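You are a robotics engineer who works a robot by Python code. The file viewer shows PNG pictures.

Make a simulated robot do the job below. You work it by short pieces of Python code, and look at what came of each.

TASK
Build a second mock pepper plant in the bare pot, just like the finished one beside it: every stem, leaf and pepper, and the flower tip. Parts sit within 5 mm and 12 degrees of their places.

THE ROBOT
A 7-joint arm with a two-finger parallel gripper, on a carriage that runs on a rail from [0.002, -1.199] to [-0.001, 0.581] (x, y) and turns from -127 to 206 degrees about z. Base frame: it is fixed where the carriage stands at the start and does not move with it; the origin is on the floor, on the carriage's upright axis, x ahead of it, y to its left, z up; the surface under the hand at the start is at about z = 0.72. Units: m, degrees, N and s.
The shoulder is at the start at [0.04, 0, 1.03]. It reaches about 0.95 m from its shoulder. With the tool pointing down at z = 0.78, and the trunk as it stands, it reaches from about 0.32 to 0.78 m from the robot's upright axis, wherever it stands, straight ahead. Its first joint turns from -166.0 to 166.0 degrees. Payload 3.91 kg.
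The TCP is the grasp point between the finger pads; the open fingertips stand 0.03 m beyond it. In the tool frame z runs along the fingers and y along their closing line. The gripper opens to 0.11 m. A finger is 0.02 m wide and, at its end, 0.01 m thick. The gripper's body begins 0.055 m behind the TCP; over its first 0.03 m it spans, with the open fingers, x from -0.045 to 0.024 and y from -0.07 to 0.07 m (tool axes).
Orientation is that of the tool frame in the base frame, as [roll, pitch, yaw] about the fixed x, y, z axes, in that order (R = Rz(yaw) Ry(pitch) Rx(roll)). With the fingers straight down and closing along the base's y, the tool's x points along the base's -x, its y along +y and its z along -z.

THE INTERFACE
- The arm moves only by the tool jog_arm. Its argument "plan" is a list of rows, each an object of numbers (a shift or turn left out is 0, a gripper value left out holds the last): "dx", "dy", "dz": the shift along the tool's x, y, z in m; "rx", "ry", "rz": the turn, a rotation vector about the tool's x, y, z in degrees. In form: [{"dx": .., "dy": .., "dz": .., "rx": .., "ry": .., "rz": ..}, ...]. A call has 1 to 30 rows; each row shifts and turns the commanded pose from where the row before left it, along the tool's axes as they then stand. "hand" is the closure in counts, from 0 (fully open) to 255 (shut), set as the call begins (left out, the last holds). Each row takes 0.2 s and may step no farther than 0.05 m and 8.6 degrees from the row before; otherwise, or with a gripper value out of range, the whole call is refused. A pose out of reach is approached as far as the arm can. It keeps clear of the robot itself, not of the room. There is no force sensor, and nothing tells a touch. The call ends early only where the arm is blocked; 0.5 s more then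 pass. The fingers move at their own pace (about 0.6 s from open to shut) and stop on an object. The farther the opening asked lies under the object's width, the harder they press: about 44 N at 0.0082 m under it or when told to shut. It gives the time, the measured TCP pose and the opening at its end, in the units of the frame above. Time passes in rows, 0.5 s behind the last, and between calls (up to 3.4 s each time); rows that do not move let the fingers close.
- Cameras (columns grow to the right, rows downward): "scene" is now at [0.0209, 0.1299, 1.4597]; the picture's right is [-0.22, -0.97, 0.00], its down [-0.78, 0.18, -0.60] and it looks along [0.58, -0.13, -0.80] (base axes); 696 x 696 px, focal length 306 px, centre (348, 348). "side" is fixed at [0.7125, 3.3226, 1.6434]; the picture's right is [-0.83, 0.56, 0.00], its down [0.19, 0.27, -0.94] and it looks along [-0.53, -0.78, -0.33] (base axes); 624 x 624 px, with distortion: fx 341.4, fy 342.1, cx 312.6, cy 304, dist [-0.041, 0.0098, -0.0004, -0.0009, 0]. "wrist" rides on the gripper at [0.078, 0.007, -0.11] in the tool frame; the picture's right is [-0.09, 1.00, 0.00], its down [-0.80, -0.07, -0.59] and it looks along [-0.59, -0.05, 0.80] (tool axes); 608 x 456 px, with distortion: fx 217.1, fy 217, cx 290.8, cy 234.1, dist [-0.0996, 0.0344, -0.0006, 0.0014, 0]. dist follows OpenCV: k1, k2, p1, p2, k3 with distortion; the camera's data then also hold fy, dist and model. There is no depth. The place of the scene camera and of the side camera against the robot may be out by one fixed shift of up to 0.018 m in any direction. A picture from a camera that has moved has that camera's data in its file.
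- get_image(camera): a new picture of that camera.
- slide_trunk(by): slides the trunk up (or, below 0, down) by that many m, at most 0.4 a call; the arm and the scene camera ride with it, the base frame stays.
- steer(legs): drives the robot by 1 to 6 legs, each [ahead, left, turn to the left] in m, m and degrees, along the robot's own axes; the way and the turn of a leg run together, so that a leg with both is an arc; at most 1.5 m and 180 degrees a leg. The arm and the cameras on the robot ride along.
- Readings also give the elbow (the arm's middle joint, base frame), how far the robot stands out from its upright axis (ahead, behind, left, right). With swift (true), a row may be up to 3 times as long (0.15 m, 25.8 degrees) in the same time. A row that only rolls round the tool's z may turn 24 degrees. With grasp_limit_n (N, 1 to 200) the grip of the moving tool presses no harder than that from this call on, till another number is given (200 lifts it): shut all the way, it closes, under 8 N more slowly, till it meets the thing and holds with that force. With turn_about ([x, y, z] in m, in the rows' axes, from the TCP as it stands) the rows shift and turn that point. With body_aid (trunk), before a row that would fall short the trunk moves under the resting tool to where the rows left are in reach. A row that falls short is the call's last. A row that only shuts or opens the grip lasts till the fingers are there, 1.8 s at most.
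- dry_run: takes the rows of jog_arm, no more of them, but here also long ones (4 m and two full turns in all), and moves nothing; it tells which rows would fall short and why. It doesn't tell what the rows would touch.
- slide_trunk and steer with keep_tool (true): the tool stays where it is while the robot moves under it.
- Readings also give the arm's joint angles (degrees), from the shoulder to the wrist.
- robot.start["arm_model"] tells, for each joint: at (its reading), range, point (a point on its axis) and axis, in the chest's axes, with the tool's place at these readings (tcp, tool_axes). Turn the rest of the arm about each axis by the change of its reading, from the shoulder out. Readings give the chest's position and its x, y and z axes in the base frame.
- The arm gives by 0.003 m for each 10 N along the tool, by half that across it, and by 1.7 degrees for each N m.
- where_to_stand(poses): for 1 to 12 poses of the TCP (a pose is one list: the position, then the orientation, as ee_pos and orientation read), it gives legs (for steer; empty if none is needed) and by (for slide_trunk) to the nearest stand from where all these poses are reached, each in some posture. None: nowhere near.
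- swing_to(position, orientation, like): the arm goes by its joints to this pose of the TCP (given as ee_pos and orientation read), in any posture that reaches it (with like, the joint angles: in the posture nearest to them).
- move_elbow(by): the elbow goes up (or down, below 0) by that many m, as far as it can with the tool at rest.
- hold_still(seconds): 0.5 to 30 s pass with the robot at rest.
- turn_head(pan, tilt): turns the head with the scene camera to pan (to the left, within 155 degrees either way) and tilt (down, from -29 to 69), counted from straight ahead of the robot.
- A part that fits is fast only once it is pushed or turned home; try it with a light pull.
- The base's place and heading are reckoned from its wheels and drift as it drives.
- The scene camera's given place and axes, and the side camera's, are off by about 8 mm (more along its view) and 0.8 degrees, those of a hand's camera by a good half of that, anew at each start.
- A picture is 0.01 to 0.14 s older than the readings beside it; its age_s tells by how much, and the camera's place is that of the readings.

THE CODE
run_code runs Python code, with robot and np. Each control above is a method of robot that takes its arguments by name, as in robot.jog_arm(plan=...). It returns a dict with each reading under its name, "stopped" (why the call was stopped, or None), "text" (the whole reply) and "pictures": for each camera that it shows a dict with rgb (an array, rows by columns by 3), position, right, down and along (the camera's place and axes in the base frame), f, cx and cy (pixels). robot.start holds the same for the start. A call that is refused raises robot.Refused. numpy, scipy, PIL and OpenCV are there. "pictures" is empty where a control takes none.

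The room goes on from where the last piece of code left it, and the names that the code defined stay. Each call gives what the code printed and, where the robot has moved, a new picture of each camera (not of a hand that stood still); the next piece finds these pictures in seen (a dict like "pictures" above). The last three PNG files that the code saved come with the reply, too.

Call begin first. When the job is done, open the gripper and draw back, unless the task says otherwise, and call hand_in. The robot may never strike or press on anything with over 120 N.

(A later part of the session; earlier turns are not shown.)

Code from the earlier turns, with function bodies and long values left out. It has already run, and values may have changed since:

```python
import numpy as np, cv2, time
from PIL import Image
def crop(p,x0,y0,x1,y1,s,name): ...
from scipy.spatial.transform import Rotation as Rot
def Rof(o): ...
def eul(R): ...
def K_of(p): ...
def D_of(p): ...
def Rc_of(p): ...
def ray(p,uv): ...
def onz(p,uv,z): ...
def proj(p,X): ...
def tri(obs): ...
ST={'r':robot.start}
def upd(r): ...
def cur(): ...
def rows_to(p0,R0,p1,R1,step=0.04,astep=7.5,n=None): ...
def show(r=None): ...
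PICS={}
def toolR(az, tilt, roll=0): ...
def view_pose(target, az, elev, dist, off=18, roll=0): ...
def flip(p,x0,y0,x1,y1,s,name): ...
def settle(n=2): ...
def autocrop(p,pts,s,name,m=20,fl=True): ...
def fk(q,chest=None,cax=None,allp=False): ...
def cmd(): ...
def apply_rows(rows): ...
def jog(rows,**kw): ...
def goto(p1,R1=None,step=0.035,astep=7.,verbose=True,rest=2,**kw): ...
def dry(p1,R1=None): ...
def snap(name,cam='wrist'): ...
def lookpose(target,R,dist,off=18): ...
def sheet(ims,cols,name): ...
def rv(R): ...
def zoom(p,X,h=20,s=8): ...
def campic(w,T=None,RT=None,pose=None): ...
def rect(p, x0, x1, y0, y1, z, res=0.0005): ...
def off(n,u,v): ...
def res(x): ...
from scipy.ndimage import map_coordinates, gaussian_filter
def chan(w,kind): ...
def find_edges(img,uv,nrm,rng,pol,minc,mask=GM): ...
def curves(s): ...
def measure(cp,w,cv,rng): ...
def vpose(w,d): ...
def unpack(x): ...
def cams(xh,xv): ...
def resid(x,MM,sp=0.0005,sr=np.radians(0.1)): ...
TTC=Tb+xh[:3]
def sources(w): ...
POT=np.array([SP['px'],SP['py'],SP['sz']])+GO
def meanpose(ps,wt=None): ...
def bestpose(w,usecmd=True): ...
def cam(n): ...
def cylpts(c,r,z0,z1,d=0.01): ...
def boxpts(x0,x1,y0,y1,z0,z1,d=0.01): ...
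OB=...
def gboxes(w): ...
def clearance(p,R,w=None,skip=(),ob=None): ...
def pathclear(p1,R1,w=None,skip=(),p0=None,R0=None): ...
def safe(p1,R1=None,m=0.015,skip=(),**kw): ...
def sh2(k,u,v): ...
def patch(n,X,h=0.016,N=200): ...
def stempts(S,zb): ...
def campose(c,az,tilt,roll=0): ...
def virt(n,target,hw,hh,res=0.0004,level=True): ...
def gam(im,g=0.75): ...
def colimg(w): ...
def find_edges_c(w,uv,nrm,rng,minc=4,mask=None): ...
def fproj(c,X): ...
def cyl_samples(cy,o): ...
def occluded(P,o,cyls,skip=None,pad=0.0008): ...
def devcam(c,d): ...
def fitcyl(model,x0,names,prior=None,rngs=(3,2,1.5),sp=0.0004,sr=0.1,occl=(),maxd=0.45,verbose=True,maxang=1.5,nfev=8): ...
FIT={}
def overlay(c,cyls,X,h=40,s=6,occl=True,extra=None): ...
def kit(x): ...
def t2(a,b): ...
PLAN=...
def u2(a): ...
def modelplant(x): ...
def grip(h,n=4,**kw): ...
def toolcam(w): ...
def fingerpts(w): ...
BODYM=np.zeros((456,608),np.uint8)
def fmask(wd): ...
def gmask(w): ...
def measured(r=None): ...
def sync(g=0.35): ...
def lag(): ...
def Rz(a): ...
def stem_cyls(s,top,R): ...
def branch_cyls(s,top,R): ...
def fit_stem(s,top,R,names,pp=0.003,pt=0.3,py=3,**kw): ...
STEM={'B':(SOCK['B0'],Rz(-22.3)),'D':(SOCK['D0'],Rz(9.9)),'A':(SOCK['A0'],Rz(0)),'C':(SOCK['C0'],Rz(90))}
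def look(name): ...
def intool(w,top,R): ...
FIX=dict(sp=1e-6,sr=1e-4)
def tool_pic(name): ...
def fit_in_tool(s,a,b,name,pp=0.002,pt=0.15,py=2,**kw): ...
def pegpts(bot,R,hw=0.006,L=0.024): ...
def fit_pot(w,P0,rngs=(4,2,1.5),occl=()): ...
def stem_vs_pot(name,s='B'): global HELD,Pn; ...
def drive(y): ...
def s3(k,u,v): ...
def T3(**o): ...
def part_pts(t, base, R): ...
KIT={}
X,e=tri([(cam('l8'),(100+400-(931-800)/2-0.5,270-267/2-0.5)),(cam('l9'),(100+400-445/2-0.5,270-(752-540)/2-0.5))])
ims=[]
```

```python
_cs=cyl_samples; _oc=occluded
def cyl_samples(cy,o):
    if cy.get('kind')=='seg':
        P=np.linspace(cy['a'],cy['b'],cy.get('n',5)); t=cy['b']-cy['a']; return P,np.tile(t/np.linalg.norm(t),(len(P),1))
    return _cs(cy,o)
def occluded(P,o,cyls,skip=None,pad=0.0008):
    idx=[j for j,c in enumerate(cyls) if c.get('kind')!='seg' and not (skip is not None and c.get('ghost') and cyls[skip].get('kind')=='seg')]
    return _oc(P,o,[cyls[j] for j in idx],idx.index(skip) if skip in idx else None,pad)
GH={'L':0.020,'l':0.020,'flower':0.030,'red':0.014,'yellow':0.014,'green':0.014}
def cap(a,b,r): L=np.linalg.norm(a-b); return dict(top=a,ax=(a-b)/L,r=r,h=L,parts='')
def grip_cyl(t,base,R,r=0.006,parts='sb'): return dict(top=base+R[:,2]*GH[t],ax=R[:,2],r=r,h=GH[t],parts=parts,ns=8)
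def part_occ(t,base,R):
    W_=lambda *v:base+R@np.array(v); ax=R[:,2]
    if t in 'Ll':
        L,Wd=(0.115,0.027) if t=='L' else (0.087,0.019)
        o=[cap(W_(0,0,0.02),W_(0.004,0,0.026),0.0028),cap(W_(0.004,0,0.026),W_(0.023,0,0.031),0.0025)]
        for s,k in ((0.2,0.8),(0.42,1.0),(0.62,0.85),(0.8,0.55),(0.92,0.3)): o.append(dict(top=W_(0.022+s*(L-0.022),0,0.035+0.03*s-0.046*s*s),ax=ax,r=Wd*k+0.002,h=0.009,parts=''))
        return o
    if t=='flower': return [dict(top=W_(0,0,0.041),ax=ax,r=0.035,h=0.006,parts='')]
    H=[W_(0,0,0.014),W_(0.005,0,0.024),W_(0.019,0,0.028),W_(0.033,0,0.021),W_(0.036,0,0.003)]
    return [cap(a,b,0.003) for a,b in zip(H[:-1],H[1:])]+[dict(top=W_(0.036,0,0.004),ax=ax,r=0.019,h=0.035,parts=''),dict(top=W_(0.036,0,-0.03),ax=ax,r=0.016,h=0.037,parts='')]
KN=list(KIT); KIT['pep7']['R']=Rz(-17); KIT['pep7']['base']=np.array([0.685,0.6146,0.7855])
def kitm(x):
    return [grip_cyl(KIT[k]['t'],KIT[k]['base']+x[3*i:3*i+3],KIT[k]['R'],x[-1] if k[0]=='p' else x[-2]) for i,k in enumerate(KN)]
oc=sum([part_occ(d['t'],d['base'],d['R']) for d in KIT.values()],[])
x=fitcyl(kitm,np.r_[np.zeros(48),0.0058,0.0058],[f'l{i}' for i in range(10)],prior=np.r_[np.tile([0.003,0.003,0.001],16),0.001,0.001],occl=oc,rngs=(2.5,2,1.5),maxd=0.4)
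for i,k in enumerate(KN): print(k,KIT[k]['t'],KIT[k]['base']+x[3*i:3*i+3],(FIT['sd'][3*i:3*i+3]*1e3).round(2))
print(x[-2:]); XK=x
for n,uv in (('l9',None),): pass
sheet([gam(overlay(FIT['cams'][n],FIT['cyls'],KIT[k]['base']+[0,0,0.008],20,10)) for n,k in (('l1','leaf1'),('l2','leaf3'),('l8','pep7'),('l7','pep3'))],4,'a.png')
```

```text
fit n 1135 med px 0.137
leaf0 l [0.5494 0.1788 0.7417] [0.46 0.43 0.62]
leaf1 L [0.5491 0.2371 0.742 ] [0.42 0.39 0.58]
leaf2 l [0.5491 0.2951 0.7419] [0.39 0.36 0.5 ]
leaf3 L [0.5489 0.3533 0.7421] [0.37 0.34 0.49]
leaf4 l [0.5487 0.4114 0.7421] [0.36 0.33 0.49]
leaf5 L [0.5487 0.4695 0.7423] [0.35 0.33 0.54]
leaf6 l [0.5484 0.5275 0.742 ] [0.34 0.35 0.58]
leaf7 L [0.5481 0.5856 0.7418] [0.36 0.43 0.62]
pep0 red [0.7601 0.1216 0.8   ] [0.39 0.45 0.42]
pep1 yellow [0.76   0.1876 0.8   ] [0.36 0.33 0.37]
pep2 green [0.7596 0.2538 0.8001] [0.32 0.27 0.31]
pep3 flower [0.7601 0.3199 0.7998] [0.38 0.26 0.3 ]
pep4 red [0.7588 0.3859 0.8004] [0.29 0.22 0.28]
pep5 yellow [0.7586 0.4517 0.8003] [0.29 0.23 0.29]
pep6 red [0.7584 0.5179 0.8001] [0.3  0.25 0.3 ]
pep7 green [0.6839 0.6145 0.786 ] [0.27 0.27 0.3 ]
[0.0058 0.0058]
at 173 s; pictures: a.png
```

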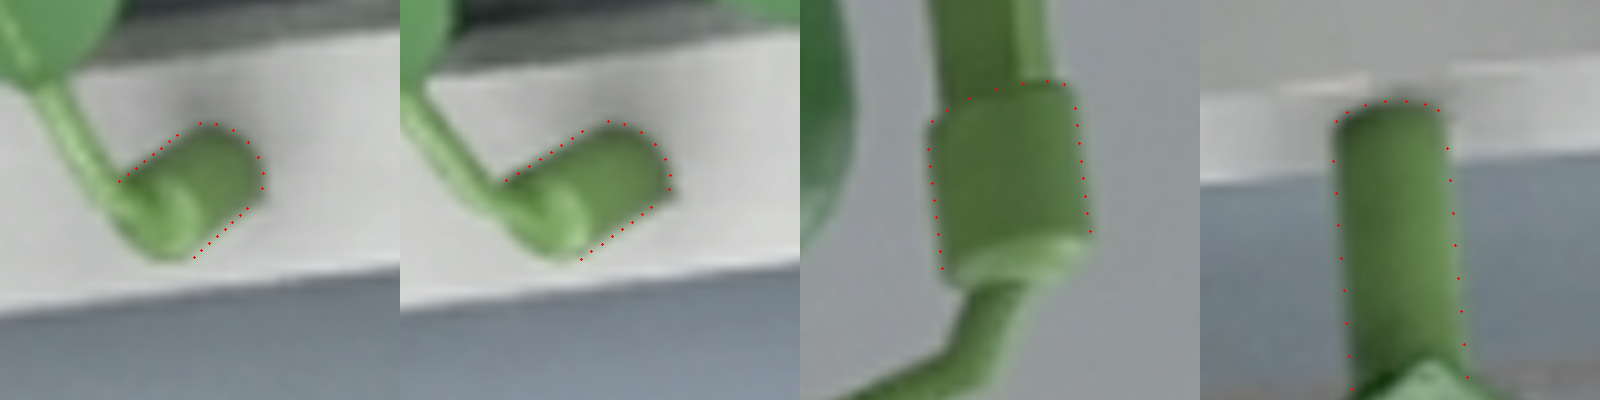

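```python
for i,k in enumerate(KN): KIT[k]['base']=KIT[k]['base']+XK[3*i:3*i+3]
for k in KN[:-1]: KIT[k]['R']=Rz(180.2)
KIT['pep7']['R']=Rz(np.degrees(np.arctan2(0.6048-0.6145,0.7177-0.6839)))
for k,d in KIT.items(): OB[k]=part_pts(d['t'],d['base'],d['R'])
ST['held']=None
def shoulder():
    r=ST['r']; return np.array(r['chest position'])+np.array(r['chest axes']).T@[0.04,0,0]
def swivel():
    p,R=measured(); S=shoulder(); Wc=p-0.205*R[:,2]; n=(Wc-S)/np.linalg.norm(Wc-S); up=np.array([0,0,1.])-n*n[2]; up/=np.linalg.norm(up); e=np.array(ST['r']['elbow'])-S
    return np.arctan2(e@np.cross(up,n),e@up)
def segdist(P,a,b):
    t=np.clip((P-a)@(b-a)/((b-a)@(b-a)),0,1); return np.linalg.norm(P-a-t[:,None]*(b-a),axis=1).min()
from scipy.spatial import cKDTree
_clear=clearance
def clearance(p,R,w=None,skip=(),ob=None,dS=np.zeros(3)):
    best=_clear(p,R,w,skip,ob); S=shoulder()+dS; Wc=p-0.205*R[:,2]; D=np.linalg.norm(Wc-S); n=(Wc-S)/D; up=np.array([0,0,1.])-n*n[2]; up/=np.linalg.norm(up)
    sw=swivel(); al=min(0.382,(D*D+0.382**2-0.366**2)/(2*D)); E=S+n*al+np.sqrt(0.382**2-al*al)*(np.cos(sw)*up+np.sin(sw)*np.cross(up,n))
    H=None if ST['held'] is None else cKDTree(p+ST['held']@R.T)
    for k,P in (ob or OB).items():
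        if k in skip: continue
        d=min(segdist(P,Wc,E)-0.062,segdist(P,E,S)-0.07)
        if d<best[0]: best=(round(float(d),4),k,'arm')
        if H is not None:
            Q=P[np.linalg.norm(P-p,axis=1)<0.25]
            if len(Q):
                d=H.query(Q)[0].min()
                if d<best[0]: best=(round(float(d),4),k,'held')
    return best
def tool_az():
    # unwrapped heading of the tool, from the last joint
    R=cmd()[1]; a=np.degrees(np.arctan2(-R[0,1],R[1,1])); q=ST['r']['joint angles']; p=cmd()[0]; S=shoulder()
    g=np.degrees(np.arctan2(p[1]-S[1],p[0]-S[0]))-q[6]
    return a+360*np.round((g-a)/360)
def path_rows(wps):
    p,R=cmd(); rows=[]
    for p1,R1 in wps: rows+=rows_to(p,R,p1,R1,n=max(2,int(np.ceil(np.linalg.norm(p1-p)/0.08)),int(np.ceil(np.linalg.norm(rv(R.T@R1))/15)))); p,R=p1,R1
    return rows
def expand(wps):
    # waypoints (p, az, tilt) -> poses, turning by the unwrapped heading
    p,R=cmd(); az=tool_az(); ti=np.degrees(np.arctan2(R[:,2]@u2(az),-R[2,2])); out=[]
    for p1,a1,t1 in wps:
        p1=np.array(p1,float); n=max(1,int(np.ceil(abs(a1-az)/80)))
        for s in np.linspace(0,1,n+1)[1:]: out.append((p+(p1-p)*s,toolR(az+(a1-az)*s,ti+(t1-ti)*s)))
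        p,az,ti=p1,a1,t1
    return out
def check(poses,skip=(),w=None):
    p,R=cmd(); c=(9,)
    for p1,R1 in poses: c=min(c,pathclear(p1,R1,w,skip,p,R),key=lambda c:c[0]); p,R=p1,R1
    rows=path_rows(poses)
    return c,(robot.dry_run(plan=rows)['text'] if len(rows)<=30 else 'every? (too many rows)')
def travel(wps,m=0.012,skip=(),step=0.03,astep=7.,go=True):
    poses=expand(wps); c,t=check(poses,skip)
    if c[0]<m or 'every' not in t or not go:
        if not go: print(c,t); return
        raise RuntimeError(f'{c} {t}')
    for i,(p1,R1) in enumerate(poses):
        t=dry(p1,R1)
        if 'every' not in t: raise RuntimeError(t)
        r=goto(p1,R1,step=step,astep=astep,verbose=False,rest=3 if i==len(poses)-1 else 1)
        if r['stopped']: raise RuntimeError(r['stopped'])
        if np.linalg.norm(lag()[0])>6: raise RuntimeError(f'lag {lag()}')
        sync()
    print('clear',c,'q',r['joint angles'],'pos',r['ee_pos'])
def drive(y,m=0.02):
    by=ST['r']['robot x, y, heading']; d=y-by[1]; p,R=cmd()
    if abs(d)<0.01: return
    c=min((clearance(p+[0,s,0],R,dS=np.array([0,s,0])) for s in np.linspace(0,d,int(abs(d)/0.02)+2)),key=lambda c:c[0])
    if c[0]<m: raise RuntimeError(f'drive clearance {c}')
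    h=np.radians(by[2]); r=upd(robot.steer(legs=[[float(d*np.sin(h)),float(d*np.cos(h)),0]]))
    if r['stopped']: print('STOPPED',r['stopped'])
    settle(2); sync(1.0); print('base',ST['r']['robot x, y, heading'],c)
def elbow_up():
    upd(robot.move_elbow(by=0.3)); settle(1); sync(1.0); print('swivel',round(np.degrees(swivel())),ST['r']['joint angles'])
print(tool_az(),np.degrees(swivel()))
travel([([0.60,0.62,0.95],-20,25),([0.52,0.45,0.98],0,0)]); elbow_up()
grip(192); drive(0.52)
def grasp_pose(base,R,tau=0,htip=0.003):
    G=toolR(0,-tau); return base+R@(np.array([0,0,htip])-0.03*G[:,2]),R@G
d=KIT['leaf3']; pg,Rg=grasp_pose(d['base'],d['R'])
travel([([0.549,0.40,0.93],-90,0),(pg+[0,0,0.10],-179.8,0),(pg+[0,0,0.045],-179.8,0)],skip=('leaf3',))
w=look('p1')
```

```text
-20.05130704329933 50.10559362415287
clear (0.0639, 'pep7', 'fing-') q [-41.4, 27.3, -27.6, 99.5, 14.9, 56.8, 7.8] pos [0.5221, 0.4472, 0.9804]
swivel 7 [-32.3, 25.8, -15.6, 99.5, 8.2, 55.8, 13.3]
base [0.0022, 0.5286, -0.6] (0.3418, 'leaf5', 'arm')
clear (0.0317, 'leaf2', 'fing+') q [-14.4, 54.5, -48.3, 98.6, 50.8, 51.5, 123.5] pos [0.5484, 0.3512, 0.8206]
at 193 s; pictures: scene, wrist, side
```

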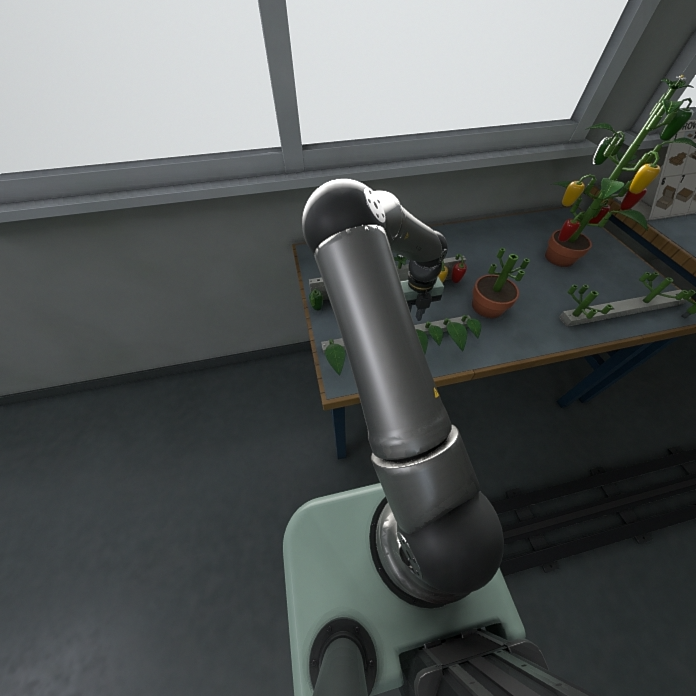

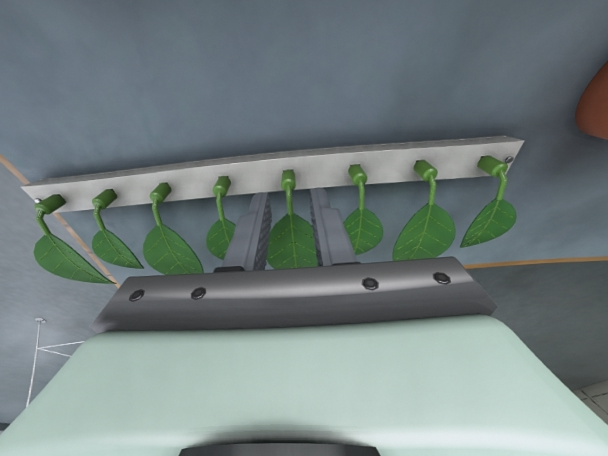

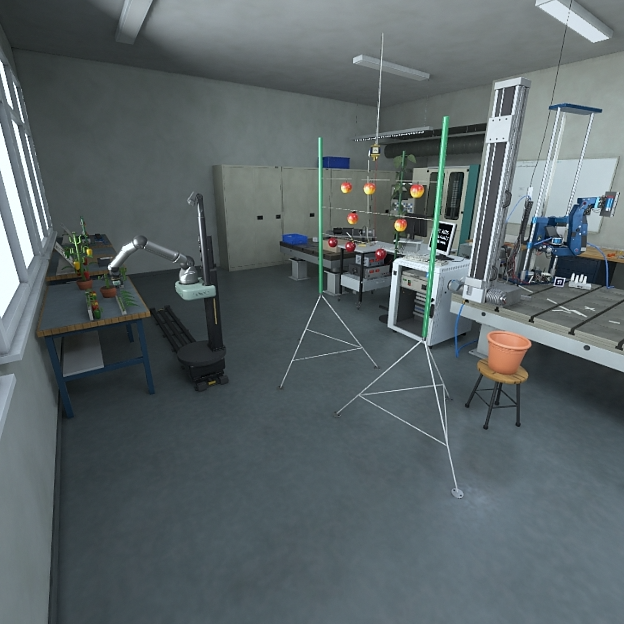

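```python
def coarse(w,cyls,occl=(),rng=0.005,st=0.0007):
    c=cam(w); img=gaussian_filter(colimg(w),(0.8,0.8,0)); gx=cv2.Sobel(img,cv2.CV_32F,1,0)/8; gy=cv2.Sobel(img,cv2.CV_32F,0,1)/8; m=gmask(w); Ps=[];Ns=[]
    for j,cy in enumerate(cyls):
        P,T=cyl_samples(cy,c['position'])
        if not len(P): continue
        ok=~occluded(P,c['position'],list(cyls)+list(occl),j); P,T=P[ok],T[ok]
        if not len(P): continue
        uv=fproj(c,P); t=fproj(c,P+1e-4*T)-uv; t/=np.linalg.norm(t,axis=1)[:,None]
        ok=(uv[:,0]>8)&(uv[:,0]<600)&(uv[:,1]>8)&(uv[:,1]<440)&(((P-c['position'])@c['along'])>0.04); ok[ok]=m[uv[ok,1].astype(int),uv[ok,0].astype(int)]==0
        Ps.append(P[ok]);Ns.append(np.stack([-t[ok,1],t[ok,0]],1))
    P=np.concatenate(Ps);N=np.concatenate(Ns); best=(-1,)
    for dx in np.arange(-rng,rng+1e-9,st):
        for dy in np.arange(-rng,rng+1e-9,st):
            uv=fproj(c,P+[dx,dy,0]).astype(np.float32)[None]
            g=cv2.remap(gx,uv[...,0],uv[...,1],cv2.INTER_LINEAR)[0]*N[:,:1]+cv2.remap(gy,uv[...,0],uv[...,1],cv2.INTER_LINEAR)[0]*N[:,1:]
            s=np.sqrt(np.linalg.norm(g,axis=1)).mean()
            if s>best[0]: best=(s,dx,dy)
    return np.array([best[1],best[2],0])
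def locate_part(key,w,first=True,base=None):
    d=KIT[key]; b=d['base'].copy() if base is None else base.copy()
    nb=[k for k in KIT if k[:3]==key[:3] and np.linalg.norm(KIT[k]['base']-d['base'])<0.14 and ((k!='pep7')==(key!='pep7'))]
    sh=b-d['base']; oc=sum([part_occ(KIT[k]['t'],KIT[k]['base']+sh,KIT[k]['R']) for k in nb],[])
    mk=lambda s:[grip_cyl(KIT[k]['t'],KIT[k]['base']+s,KIT[k]['R'],0.0058) for k in nb]
    if first: sh=sh+coarse(w,mk(sh),oc)
    x=fitcyl(lambda x:mk(sh+x),np.zeros(3),[w],prior=[0.002,0.002,0.0005],occl=oc,rngs=(2,1.5),verbose=False,**FIX); sh=sh+x
    x=fitcyl(lambda x:[grip_cyl(d['t'],d['base']+sh+x,d['R'],0.0058)],np.zeros(3),[w],prior=[0.001,0.001,1e-5],occl=oc,rngs=(1.5,1.5),verbose=False,**FIX)
    n=sum(len(m[1]) for m in FIT['MM'][0]); print(' part',key,'shift',((sh+x)*1e3).round(2),'own',(x*1e3).round(2),'n',n)
    return d['base']+sh+x
key='leaf3'; b=locate_part(key,w); im1=overlay(FIT['cams']['p1'],FIT['cyls'],b+[0,0,0.01],25,8)
pg,Rg=grasp_pose(b,d['R']); goto(pg+[0,0,0.045],Rg,verbose=False)
goto(pg+[0,0,0.002],Rg,step=0.008,verbose=False,rest=3); w=look('p2')
b=locate_part(key,w,False,b); print('in tool',intool(w,b,d['R'])[0]*1e3)
sheet([gam(im1),gam(overlay(FIT['cams']['p2'],FIT['cyls'],b+[0,0,0.01],25,8))],2,'a.png')
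```

```text
part leaf3 shift [-0.25 -0.01 -0.25] own [ 0.4   0.09 -0.  ] n 23
 part leaf3 shift [-0.77 -0.17 -0.25] own [ 0.36  0.07 -0.  ] n 23
in tool [-0.3917  0.475  34.6341]
at 196 s; pictures: scene, wrist, side, a.png
```

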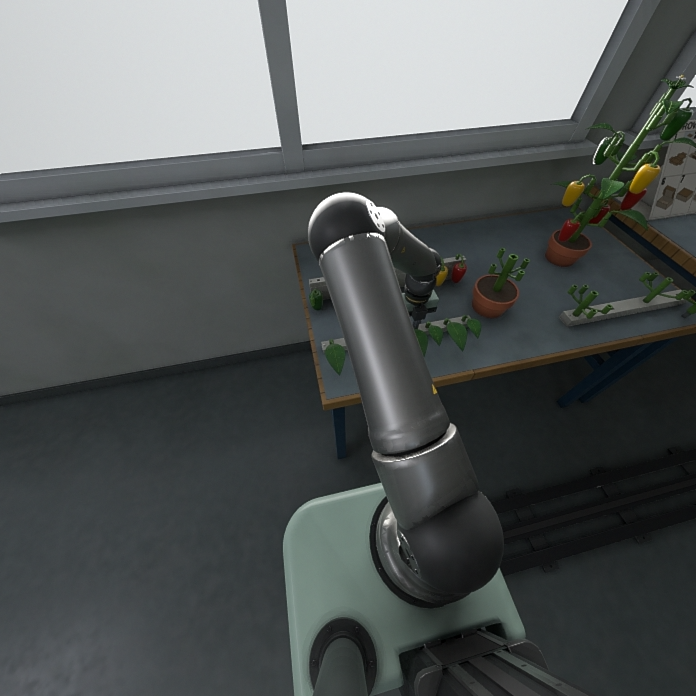

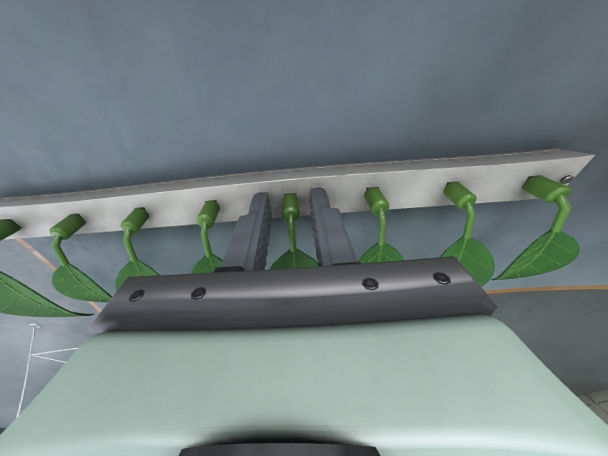

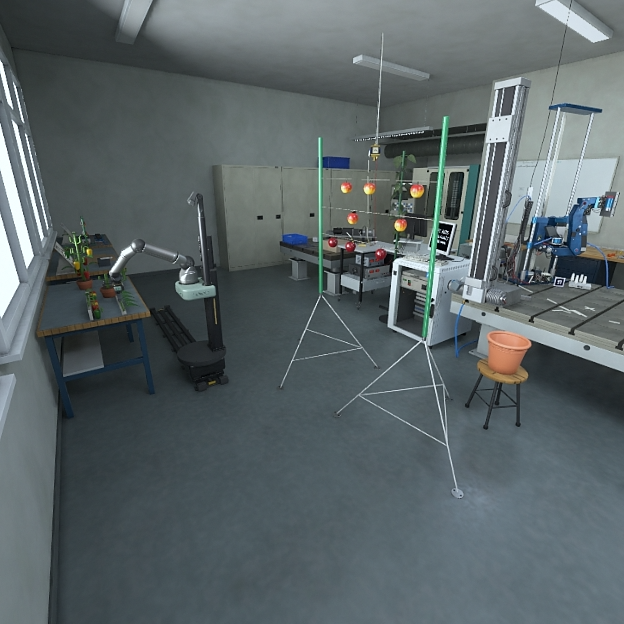

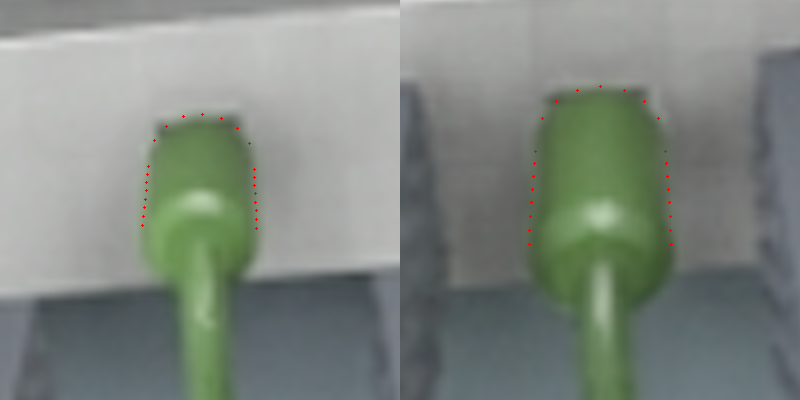

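```python
a_,b_=intool(w,b,d['R'])
jog([dict(dx=a_[0]-0.0003,dy=a_[1],dz=a_[2]-0.033),{},{}])
print(grip(255,7,grasp_limit_n=20)); w=look('p3')
goto(cmd()[0]+[0,0,0.022],step=0.003,verbose=False); print(lag(),ST['r']['gripper_width'])
goto(cmd()[0]+[0,0,0.05],step=0.012,verbose=False); w=look('p4')
BH=np.diag([-1,1,-1.])
def peg_segs(base,R,hw=0.0035,L=0.016,o=TTC):
    C=[base+R@[sx*hw,sy*hw,0] for sx,sy in ((-1,-1),(-1,1),(1,1),(1,-1))]; dn=-R[:,2]; S=[]
    S.append(dict(kind='seg',a=C[0]+dn*L+(C[1]-C[0])*0.2,b=C[0]+dn*L+(C[1]-C[0])*0.8,n=6))
    for i in (0,1): S.append(dict(kind='seg',a=C[i]+dn*0.007,b=C[i]+dn*(L-0.002),n=6))
    return S
t=toolcam(w); hb=np.array([0,0,0.033])
sheet([gam(zoom(t,hb+[0,0,0.006],22,11)),gam(overlay(t,peg_segs(hb,BH)+[grip_cyl('L',hb,BH,0.0058)],hb+[0,0,0.006],22,11))],2,'a.png')
```

```text
0.0105
(array([ 0.5,  0.8, -1.4]), array([0.  , 0.02, 0.04])) 0.0105
at 203 s; pictures: scene, wrist, side, a.png
```

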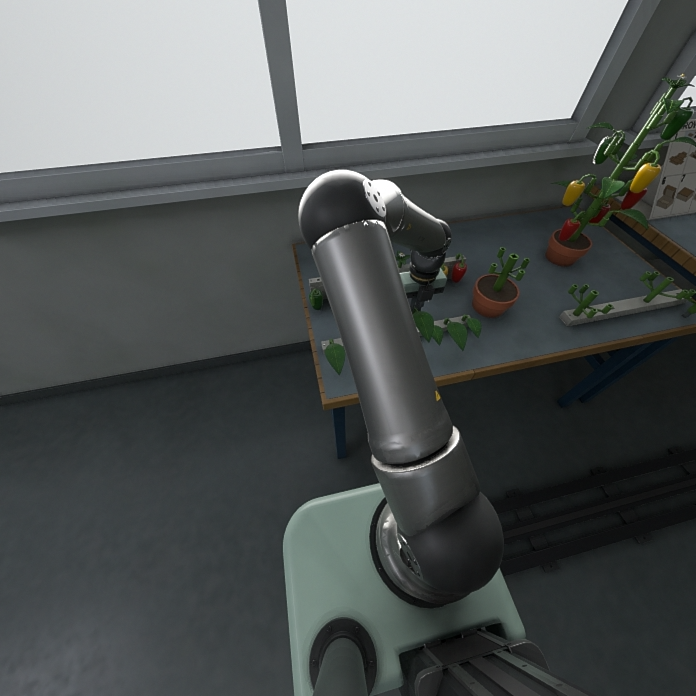

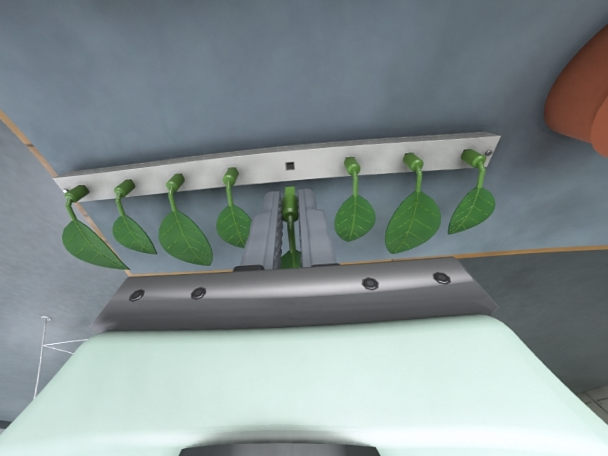

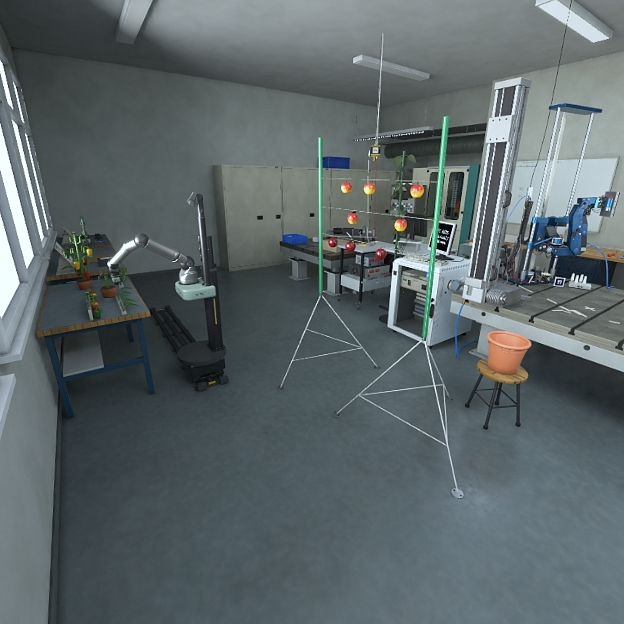

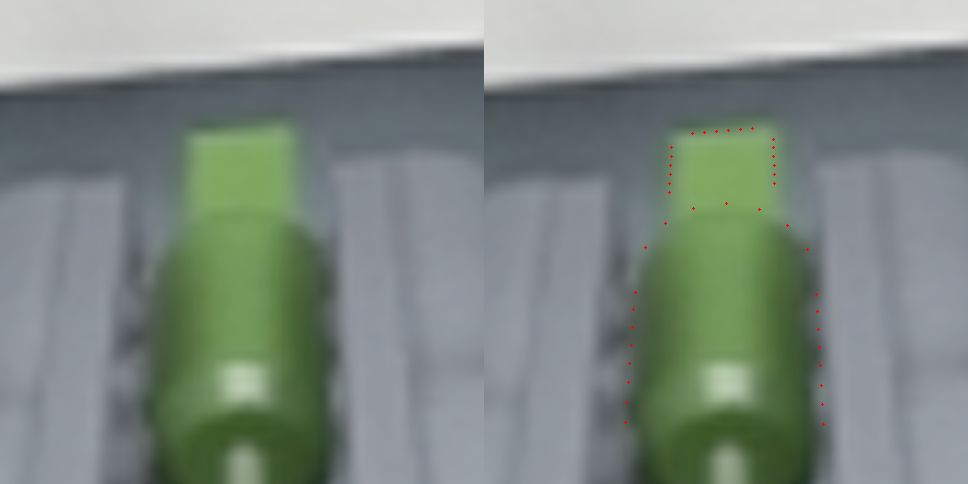

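```python
ATT=[]   # (stem, az, type)
def cup_pose(s,az,t):
    top,R=STEM[s]; return top+R@(0.05*u2(az)-[0,0,0.012 if t in 'Ll' else 0.020]),R@Rz(az)
def cup_type(s,az): return dict(PLAN[s]['cups'])[az%360]
def att_occ(levels=None):
    o=[]
    for s,az,t in ATT:
        if levels is None or s in levels:
            b,R=cup_pose(s,az,t); o+=[grip_cyl(t,b,R,parts='')]+part_occ(t,b,R)
    return o
def take(key,tau=0,htip=0.003):
    t=KIT[key]['t']; G=toolR(0,-tau); pg=np.array([0,0,htip])-0.03*G[:,2]
    H.clear(); H.update(t=t,key=key,base=-G.T@pg,R=G.T.copy(),tau=tau)
    P=np.r_[part_pts(t,np.zeros(3),np.eye(3)),cylpts([0,0],0.005,-0.016,0,0.004)]
    ST['held']=H['base']+P@H['R'].T; OB.pop(key,None); KIT.pop(key)
H={}
def fit_peg(w,verbose=True):
    t=dict(w); t['pose']=(np.zeros(3),np.eye(3)); t['mask']=BODYM; b0=H['base']; R=H['R']
    x=fitcyl(lambda x:peg_segs(b0+R@[x[0],x[1],0],R),np.zeros(2),[t],prior=[0.002,0.002],rngs=(2.5,1.5),verbose=False,**FIX)
    n=[len(m[1]) for m in FIT['MM'][0]]
    if verbose: print(' peg',(x*1e3).round(2),n)
    return b0+R@[x[0],x[1],0]
def held_occ(w):
    p,R=w['pose']; b=p+R@H['base']; Rp=R@H['R']
    if H['t'] in PLAN: return stem_cyls(H['t'],b,Rp)+branch_cyls(H['t'],b,Rp)+[dict(top=b-Rp[:,2]*0.09,ax=Rp[:,2],r=0.008,h=0.024)]
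    return [grip_cyl(H['t'],b,Rp,parts=''),dict(top=b,ax=Rp[:,2],r=0.0048,h=0.016,parts='')]+part_occ(H['t'],b,Rp)
def locate_stem(s,w,first=False,pt=0.3,verbose=False):
    top,R=STEM[s]; oc=att_occ([s])+(held_occ(w) if H else [])
    if first: top=top+coarse(w,stem_cyls(s,top,R),oc+branch_cyls(s,top,R))
    mk=lambda x:(top+x[:3],Rot.from_rotvec(x[3:]*10).as_matrix()@R)
    if first: oc=att_occ_at(s,top,R)+(held_occ(w) if H else [])
    x=fitcyl(lambda x:stem_cyls(s,*mk(x)),np.zeros(6),[w],prior=np.r_[0.002,0.002,0.001,np.radians([pt,pt,1.0])/10],occl=branch_cyls(s,top,R)+oc,rngs=(2.5,1.5,1.5),verbose=verbose,**FIX)
    STEM[s]=mk(x); return STEM[s]
def att_occ_at(s,top,R):
    old=STEM[s]; STEM[s]=(top,R); o=att_occ([s]); STEM[s]=old; return o
def peg_err(s,az,name='q',first=False,pt=0.3):
    w=look(name); locate_stem(s,w,first,pt); c,Rc=cup_pose(s,az,cup_type(s,az)); p,R=w['pose']
    tip=p+R@(H['base']-H['R'][:,2]*0.016); e=Rc.T@(tip-c); rr=rv(Rc.T@R@H['R'])
    print(' err',(e*1e3).round(2),'rot',rr.round(1),'stem',((STEM[s][0]-POT-[0,0,PLAN[s]['z']])*1e3).round(1),rv(STEM[s][1]).round(2),'n',sum(len(m[1]) for m in FIT['MM'][0]))
    return e,c,Rc,w
def tool_for(c,Rc,h):
    R=Rc@H['R'].T; return c+Rc[:,2]*(h+0.016)-R@H['base'],R
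def view(w,X,h=45,s=7,name='a.png'):
    p,R=w['pose']; ex=np.concatenate([cyl_samples(g,None)[0] for g in peg_segs(p+R@H['base'],R@H['R'])]) if H and H['t'] not in PLAN else None
    im=gam(overlay(cam(w),FIT['cyls'],X,h,s,extra=ex)); 
    if name: Image.fromarray(im).save(name)
    return im
SLOT3=KIT['leaf3']['base'].copy()
take('leaf3'); H['base']=fit_peg(w)
c,Rc=cup_pose('B',180,'L'); pt_,Rt_=tool_for(c,Rc,0.022); print(pt_)
travel([([0.549,0.33,1.0],-179.8,0),([pt_[0],pt_[1],1.0],-180,0),(pt_,-180,0)])
e,c,Rc,w=peg_err('B',180,first=True); view(w,STEM['B'][0],90,5);
```

```text
peg [-0.05  0.22] [6, 6, 6]
[0.5532 0.0613 0.9734]
clear (0.022, 'stemB', 'held') q [24.8, 63.2, -50.6, 44.9, 43.6, 85.5, 121.6] pos [0.555, 0.0629, 0.9727]
 err [-1.62 -1.36 22.41] rot [ 0.2 -0.2 -0.2] stem [-0.2  0.3 -0.4] [0.14 0.05 0.28] n 156
at 208 s; pictures: scene, wrist, side, a.png
```

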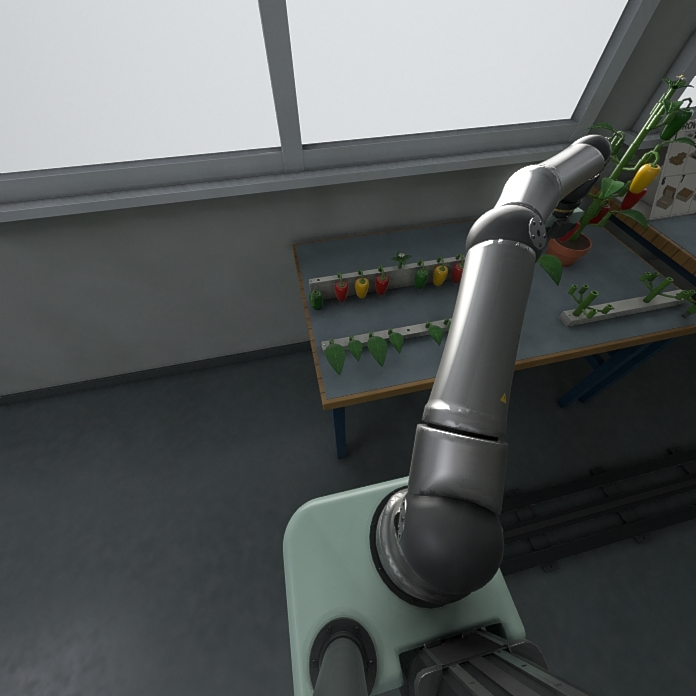

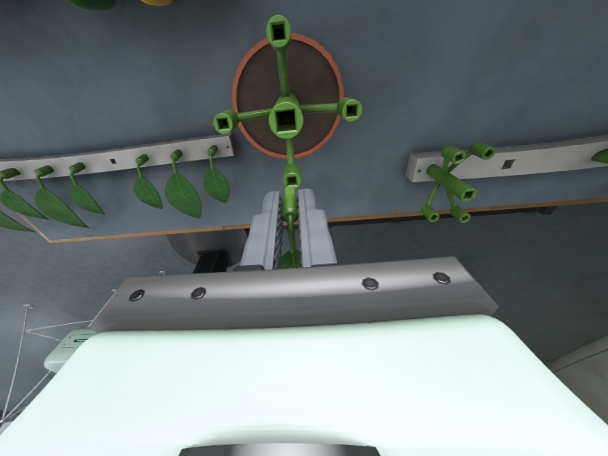

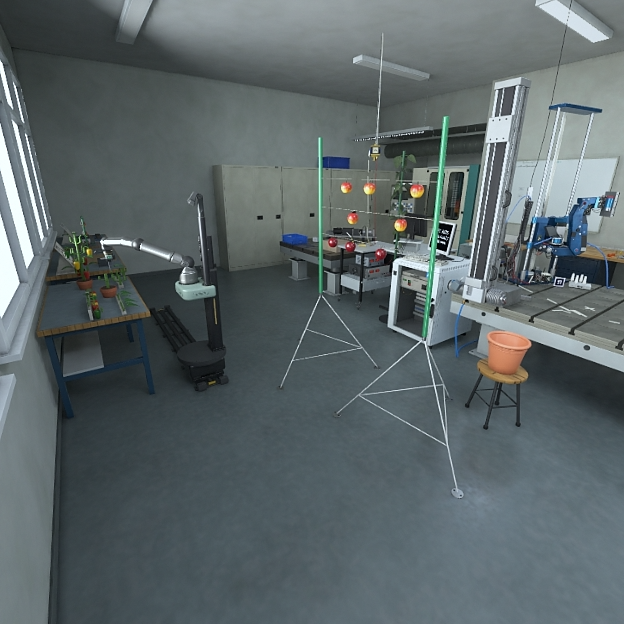

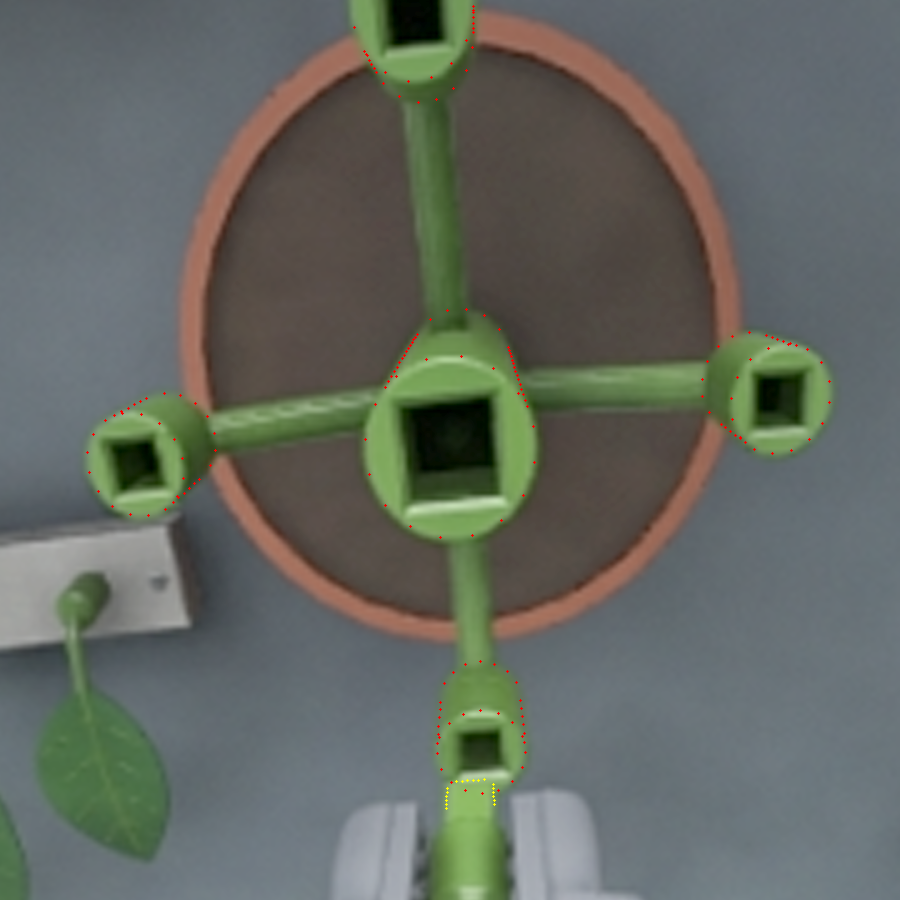

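```python
def servo(s,az,c,Rc,hs=(0.006,0.003),tol=0.00025):
    for i in range(6):
        h=hs[min(i,len(hs)-1)]; p,R=tool_for(c,Rc,h)
        goto(p,R if i==0 else None,step=0.005,verbose=False)
        e,c,Rc,w=peg_err(s,az)
        if i>=len(hs)-1 and np.hypot(e[0],e[1])<tol and abs(e[2]-h)<0.001: return e,c,Rc,w
    raise RuntimeError('servo did not converge')
e,c,Rc,w=servo('B',180,c,Rc); view(w,c,22,14);
```

```text
err [0.65 1.24 6.22] rot [ 0.2 -0.  -0.2] stem [-0.   0.6 -0.6] [0.19 0.16 0.37] n 145
 err [0.24 0.29 3.3 ] rot [ 0.2 -0.1 -0.2] stem [-0.2  0.2 -0.5] [0.16 0.18 0.33] n 144
 err [0.33 0.28 3.16] rot [ 0.2 -0.1 -0.2] stem [-0.3  0.  -0.3] [0.16 0.22 0.32] n 141
 err [-0.95 -0.55  1.97] rot [ 0.2 -0.1 -0.3] stem [-0.5 -0.5  0.2] [0.18 0.18 0.36] n 141
 err [0.37 0.36 3.12] rot [ 0.2 -0.1 -0.2] stem [-0.1 -0.4 -0. ] [0.14 0.2  0.28] n 142
 err [0.31 0.29 3.03] rot [ 0.2 -0.1 -0.2] stem [ 0.1 -0.4  0.1] [0.17 0.2  0.34] n 145
Traceback (most recent call last):
  File "code50", line 9, in <module>
    e,c,Rc,w=servo('B',180,c,Rc); view(w,c,22,14);
             ~~~~~^^^^^^^^^^^^^^
  File "code50", line 8, in servo
    raise RuntimeError('servo did not converge')
RuntimeError: servo did not converge
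at 213 s; pictures: scene, wrist, side
```

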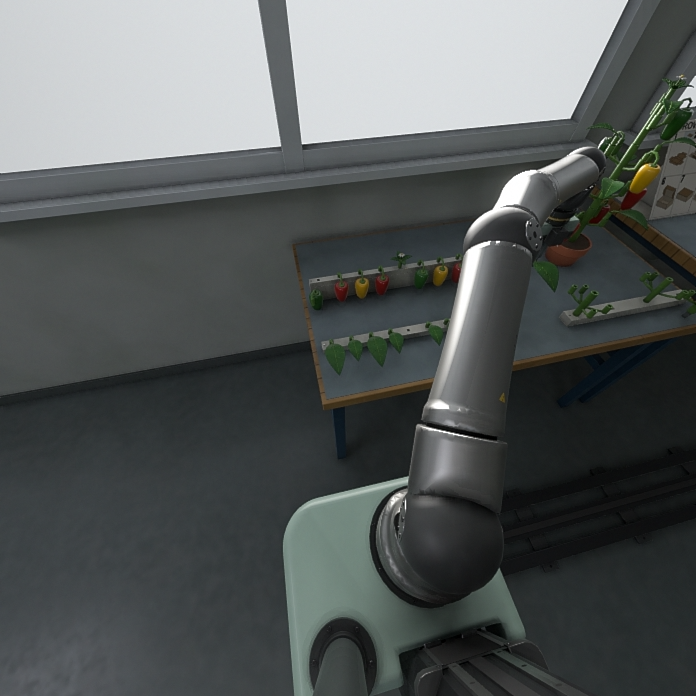

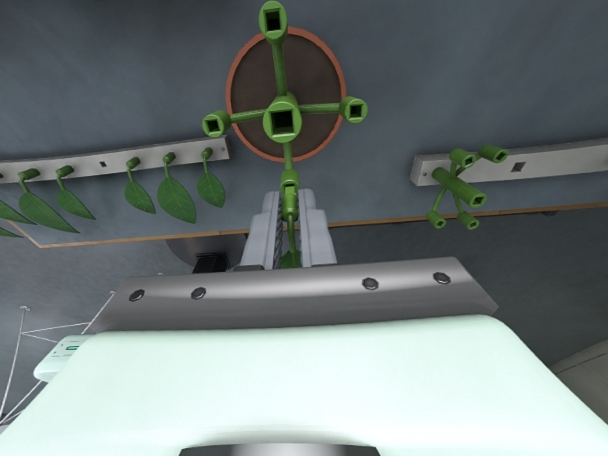

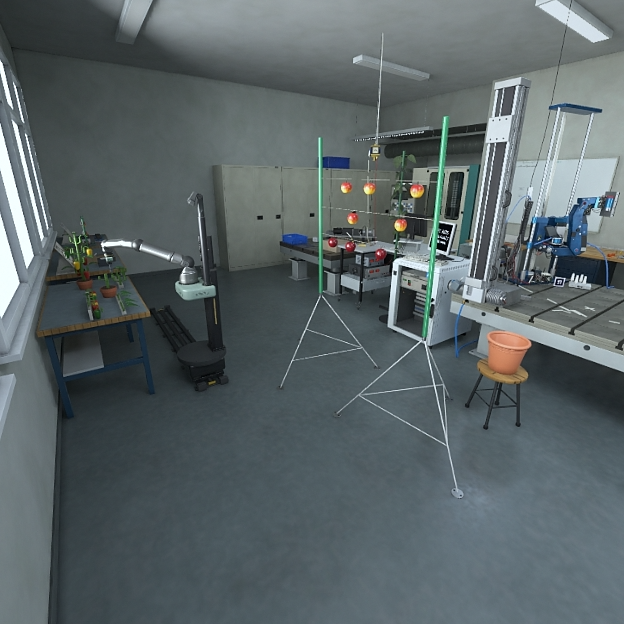

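```python
def nudge(dw,n=2,rest=2):
    d=cmd()[1].T@np.array(dw)/n; return jog([dict(dx=d[0],dy=d[1],dz=d[2])]*n+[{}]*rest)
e,c,Rc,w=peg_err('B',180); im0=view(w,c,22,10,None)
z=e[2]
for dz in (0.0025,0.0025,0.003,0.004,0.004):
    nudge(-Rc[:,2]*dz); z-=dz
    e,c,Rc,w=peg_err('B',180); print('   cmd',round(z*1e3,1),'lag',round((e[2]-z)*1e3,1))
    if e[2]-z>0.0018: break
sheet([im0,view(w,c,22,10,None)],2,'a.png')
```

```text
err [0.31 0.29 2.99] rot [ 0.2 -0.1 -0.2] stem [ 0.1 -0.4  0.1] [0.18 0.19 0.35] n 144
 err [-0.02 -0.61  0.84] rot [ 0.2 -0.1 -0.3] stem [-0.6 -0.7  0.2] [0.15 0.18 0.37] n 139
   cmd 0.5 lag 0.4
 err [ 0.28  0.01 -1.92] rot [ 0.2 -0.1 -0.2] stem [-0.   0.   0.2] [0.1  0.17 0.27] n 141
   cmd -2.0 lag 0.1
 err [ 0.75 -0.03 -5.32] rot [ 0.1  0.  -0.2] stem [-0.  -0.4  0.5] [0.07 0.31 0.33] n 136
   cmd -5.0 lag -0.3
 err [ 0.79  0.03 -9.59] rot [ 0.1 -0.1 -0.2] stem [-0.1 -0.2  0.6] [0.08 0.2  0.32] n 136
   cmd -9.0 lag -0.6
 err [  0.68   0.19 -13.25] rot [ 0.1 -0.1 -0.3] stem [-0.  -0.1  0.1] [0.1  0.18 0.37] n 132
   cmd -13.0 lag -0.2
at 217 s; pictures: scene, wrist, side, a.png
```

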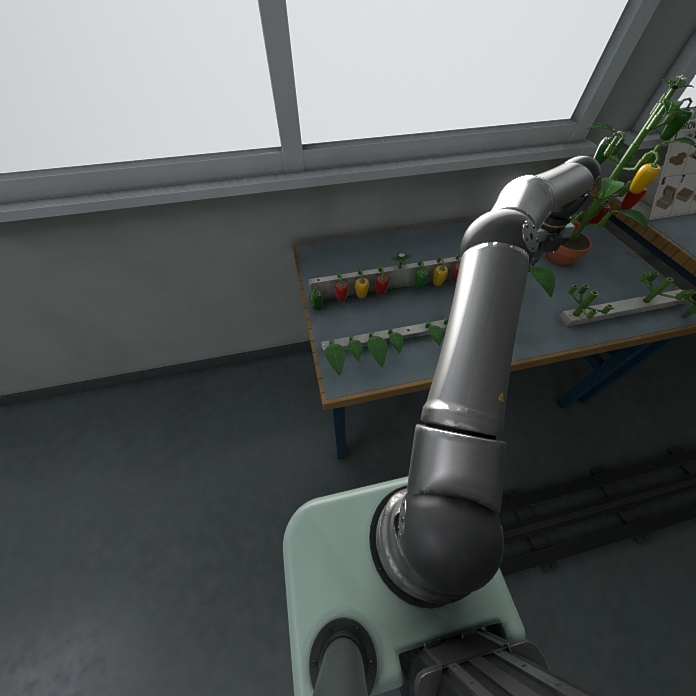

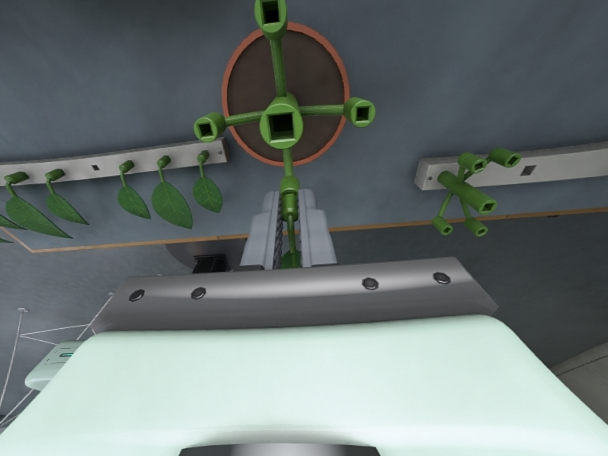

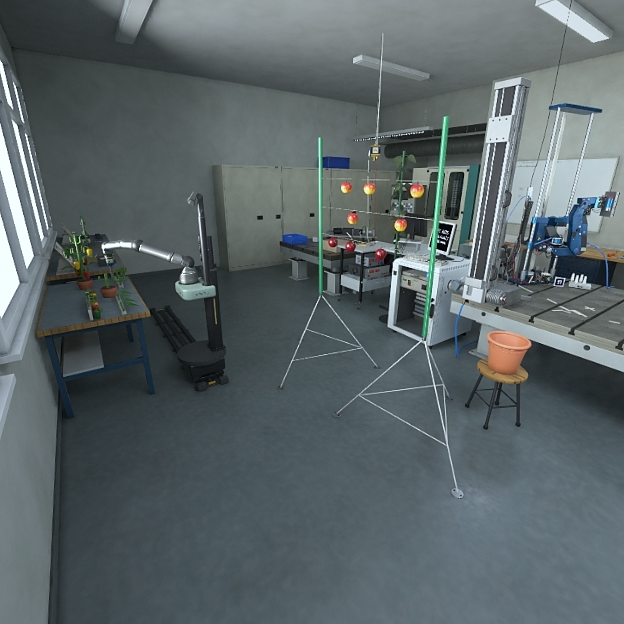

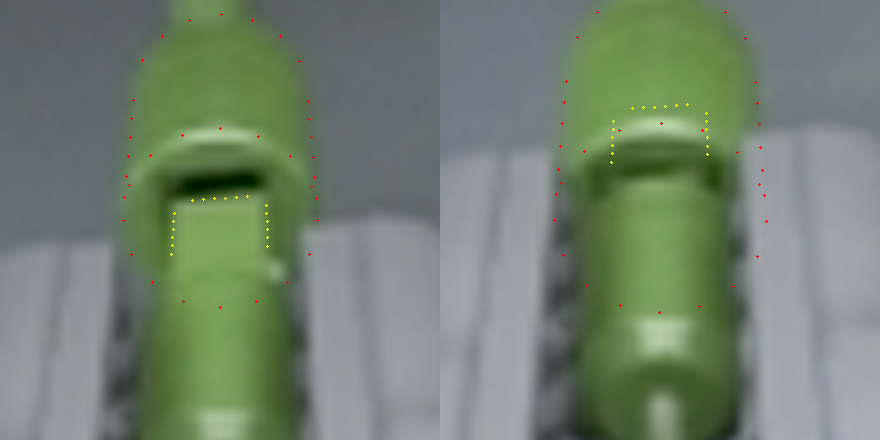

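```python
for dz in (0.0025,0.0012):
    nudge(-Rc[:,2]*dz); z-=dz
    e,c,Rc,w=peg_err('B',180); print('   cmd',round(z*1e3,1),'lag',round((e[2]-z)*1e3,1))
im0=view(w,c,22,10,None)
def release(s,az,op=192):
    print('open',grip(op,5)); t=H['t']; H.clear(); ST['held']=None; ATT.append((s,az%360,t)); b,R=cup_pose(s,az,t); OB[f'{s}{az%360}']=part_pts(t,b,R)
release('B',180); w=look('r1'); im1=gam(zoom(cam(w),c,22,10))
goto(cmd()[0]+[0,0,0.06],step=0.008,verbose=False); w=look('r2'); locate_stem('B',w)
b,R=cup_pose('B',180,'L')
sheet([im0,im1,gam(overlay(cam(w),[grip_cyl('L',b,R,0.0056)],c,22,10))],3,'a.png')
```

```text
err [  0.67   0.18 -14.65] rot [ 0.2 -0.2 -0.4] stem [-0.2  0.   0.3] [0.12 0.07 0.46] n 134
   cmd -15.5 lag 0.9
 err [  0.63   0.19 -15.97] rot [ 0.2 -0.3 -0.5] stem [-0.4 -0.2  0.3] [0.07 0.01 0.6 ] n 128
   cmd -16.7 lag 0.7
open 0.0264
at 223 s; pictures: scene, wrist, side, a.png
```

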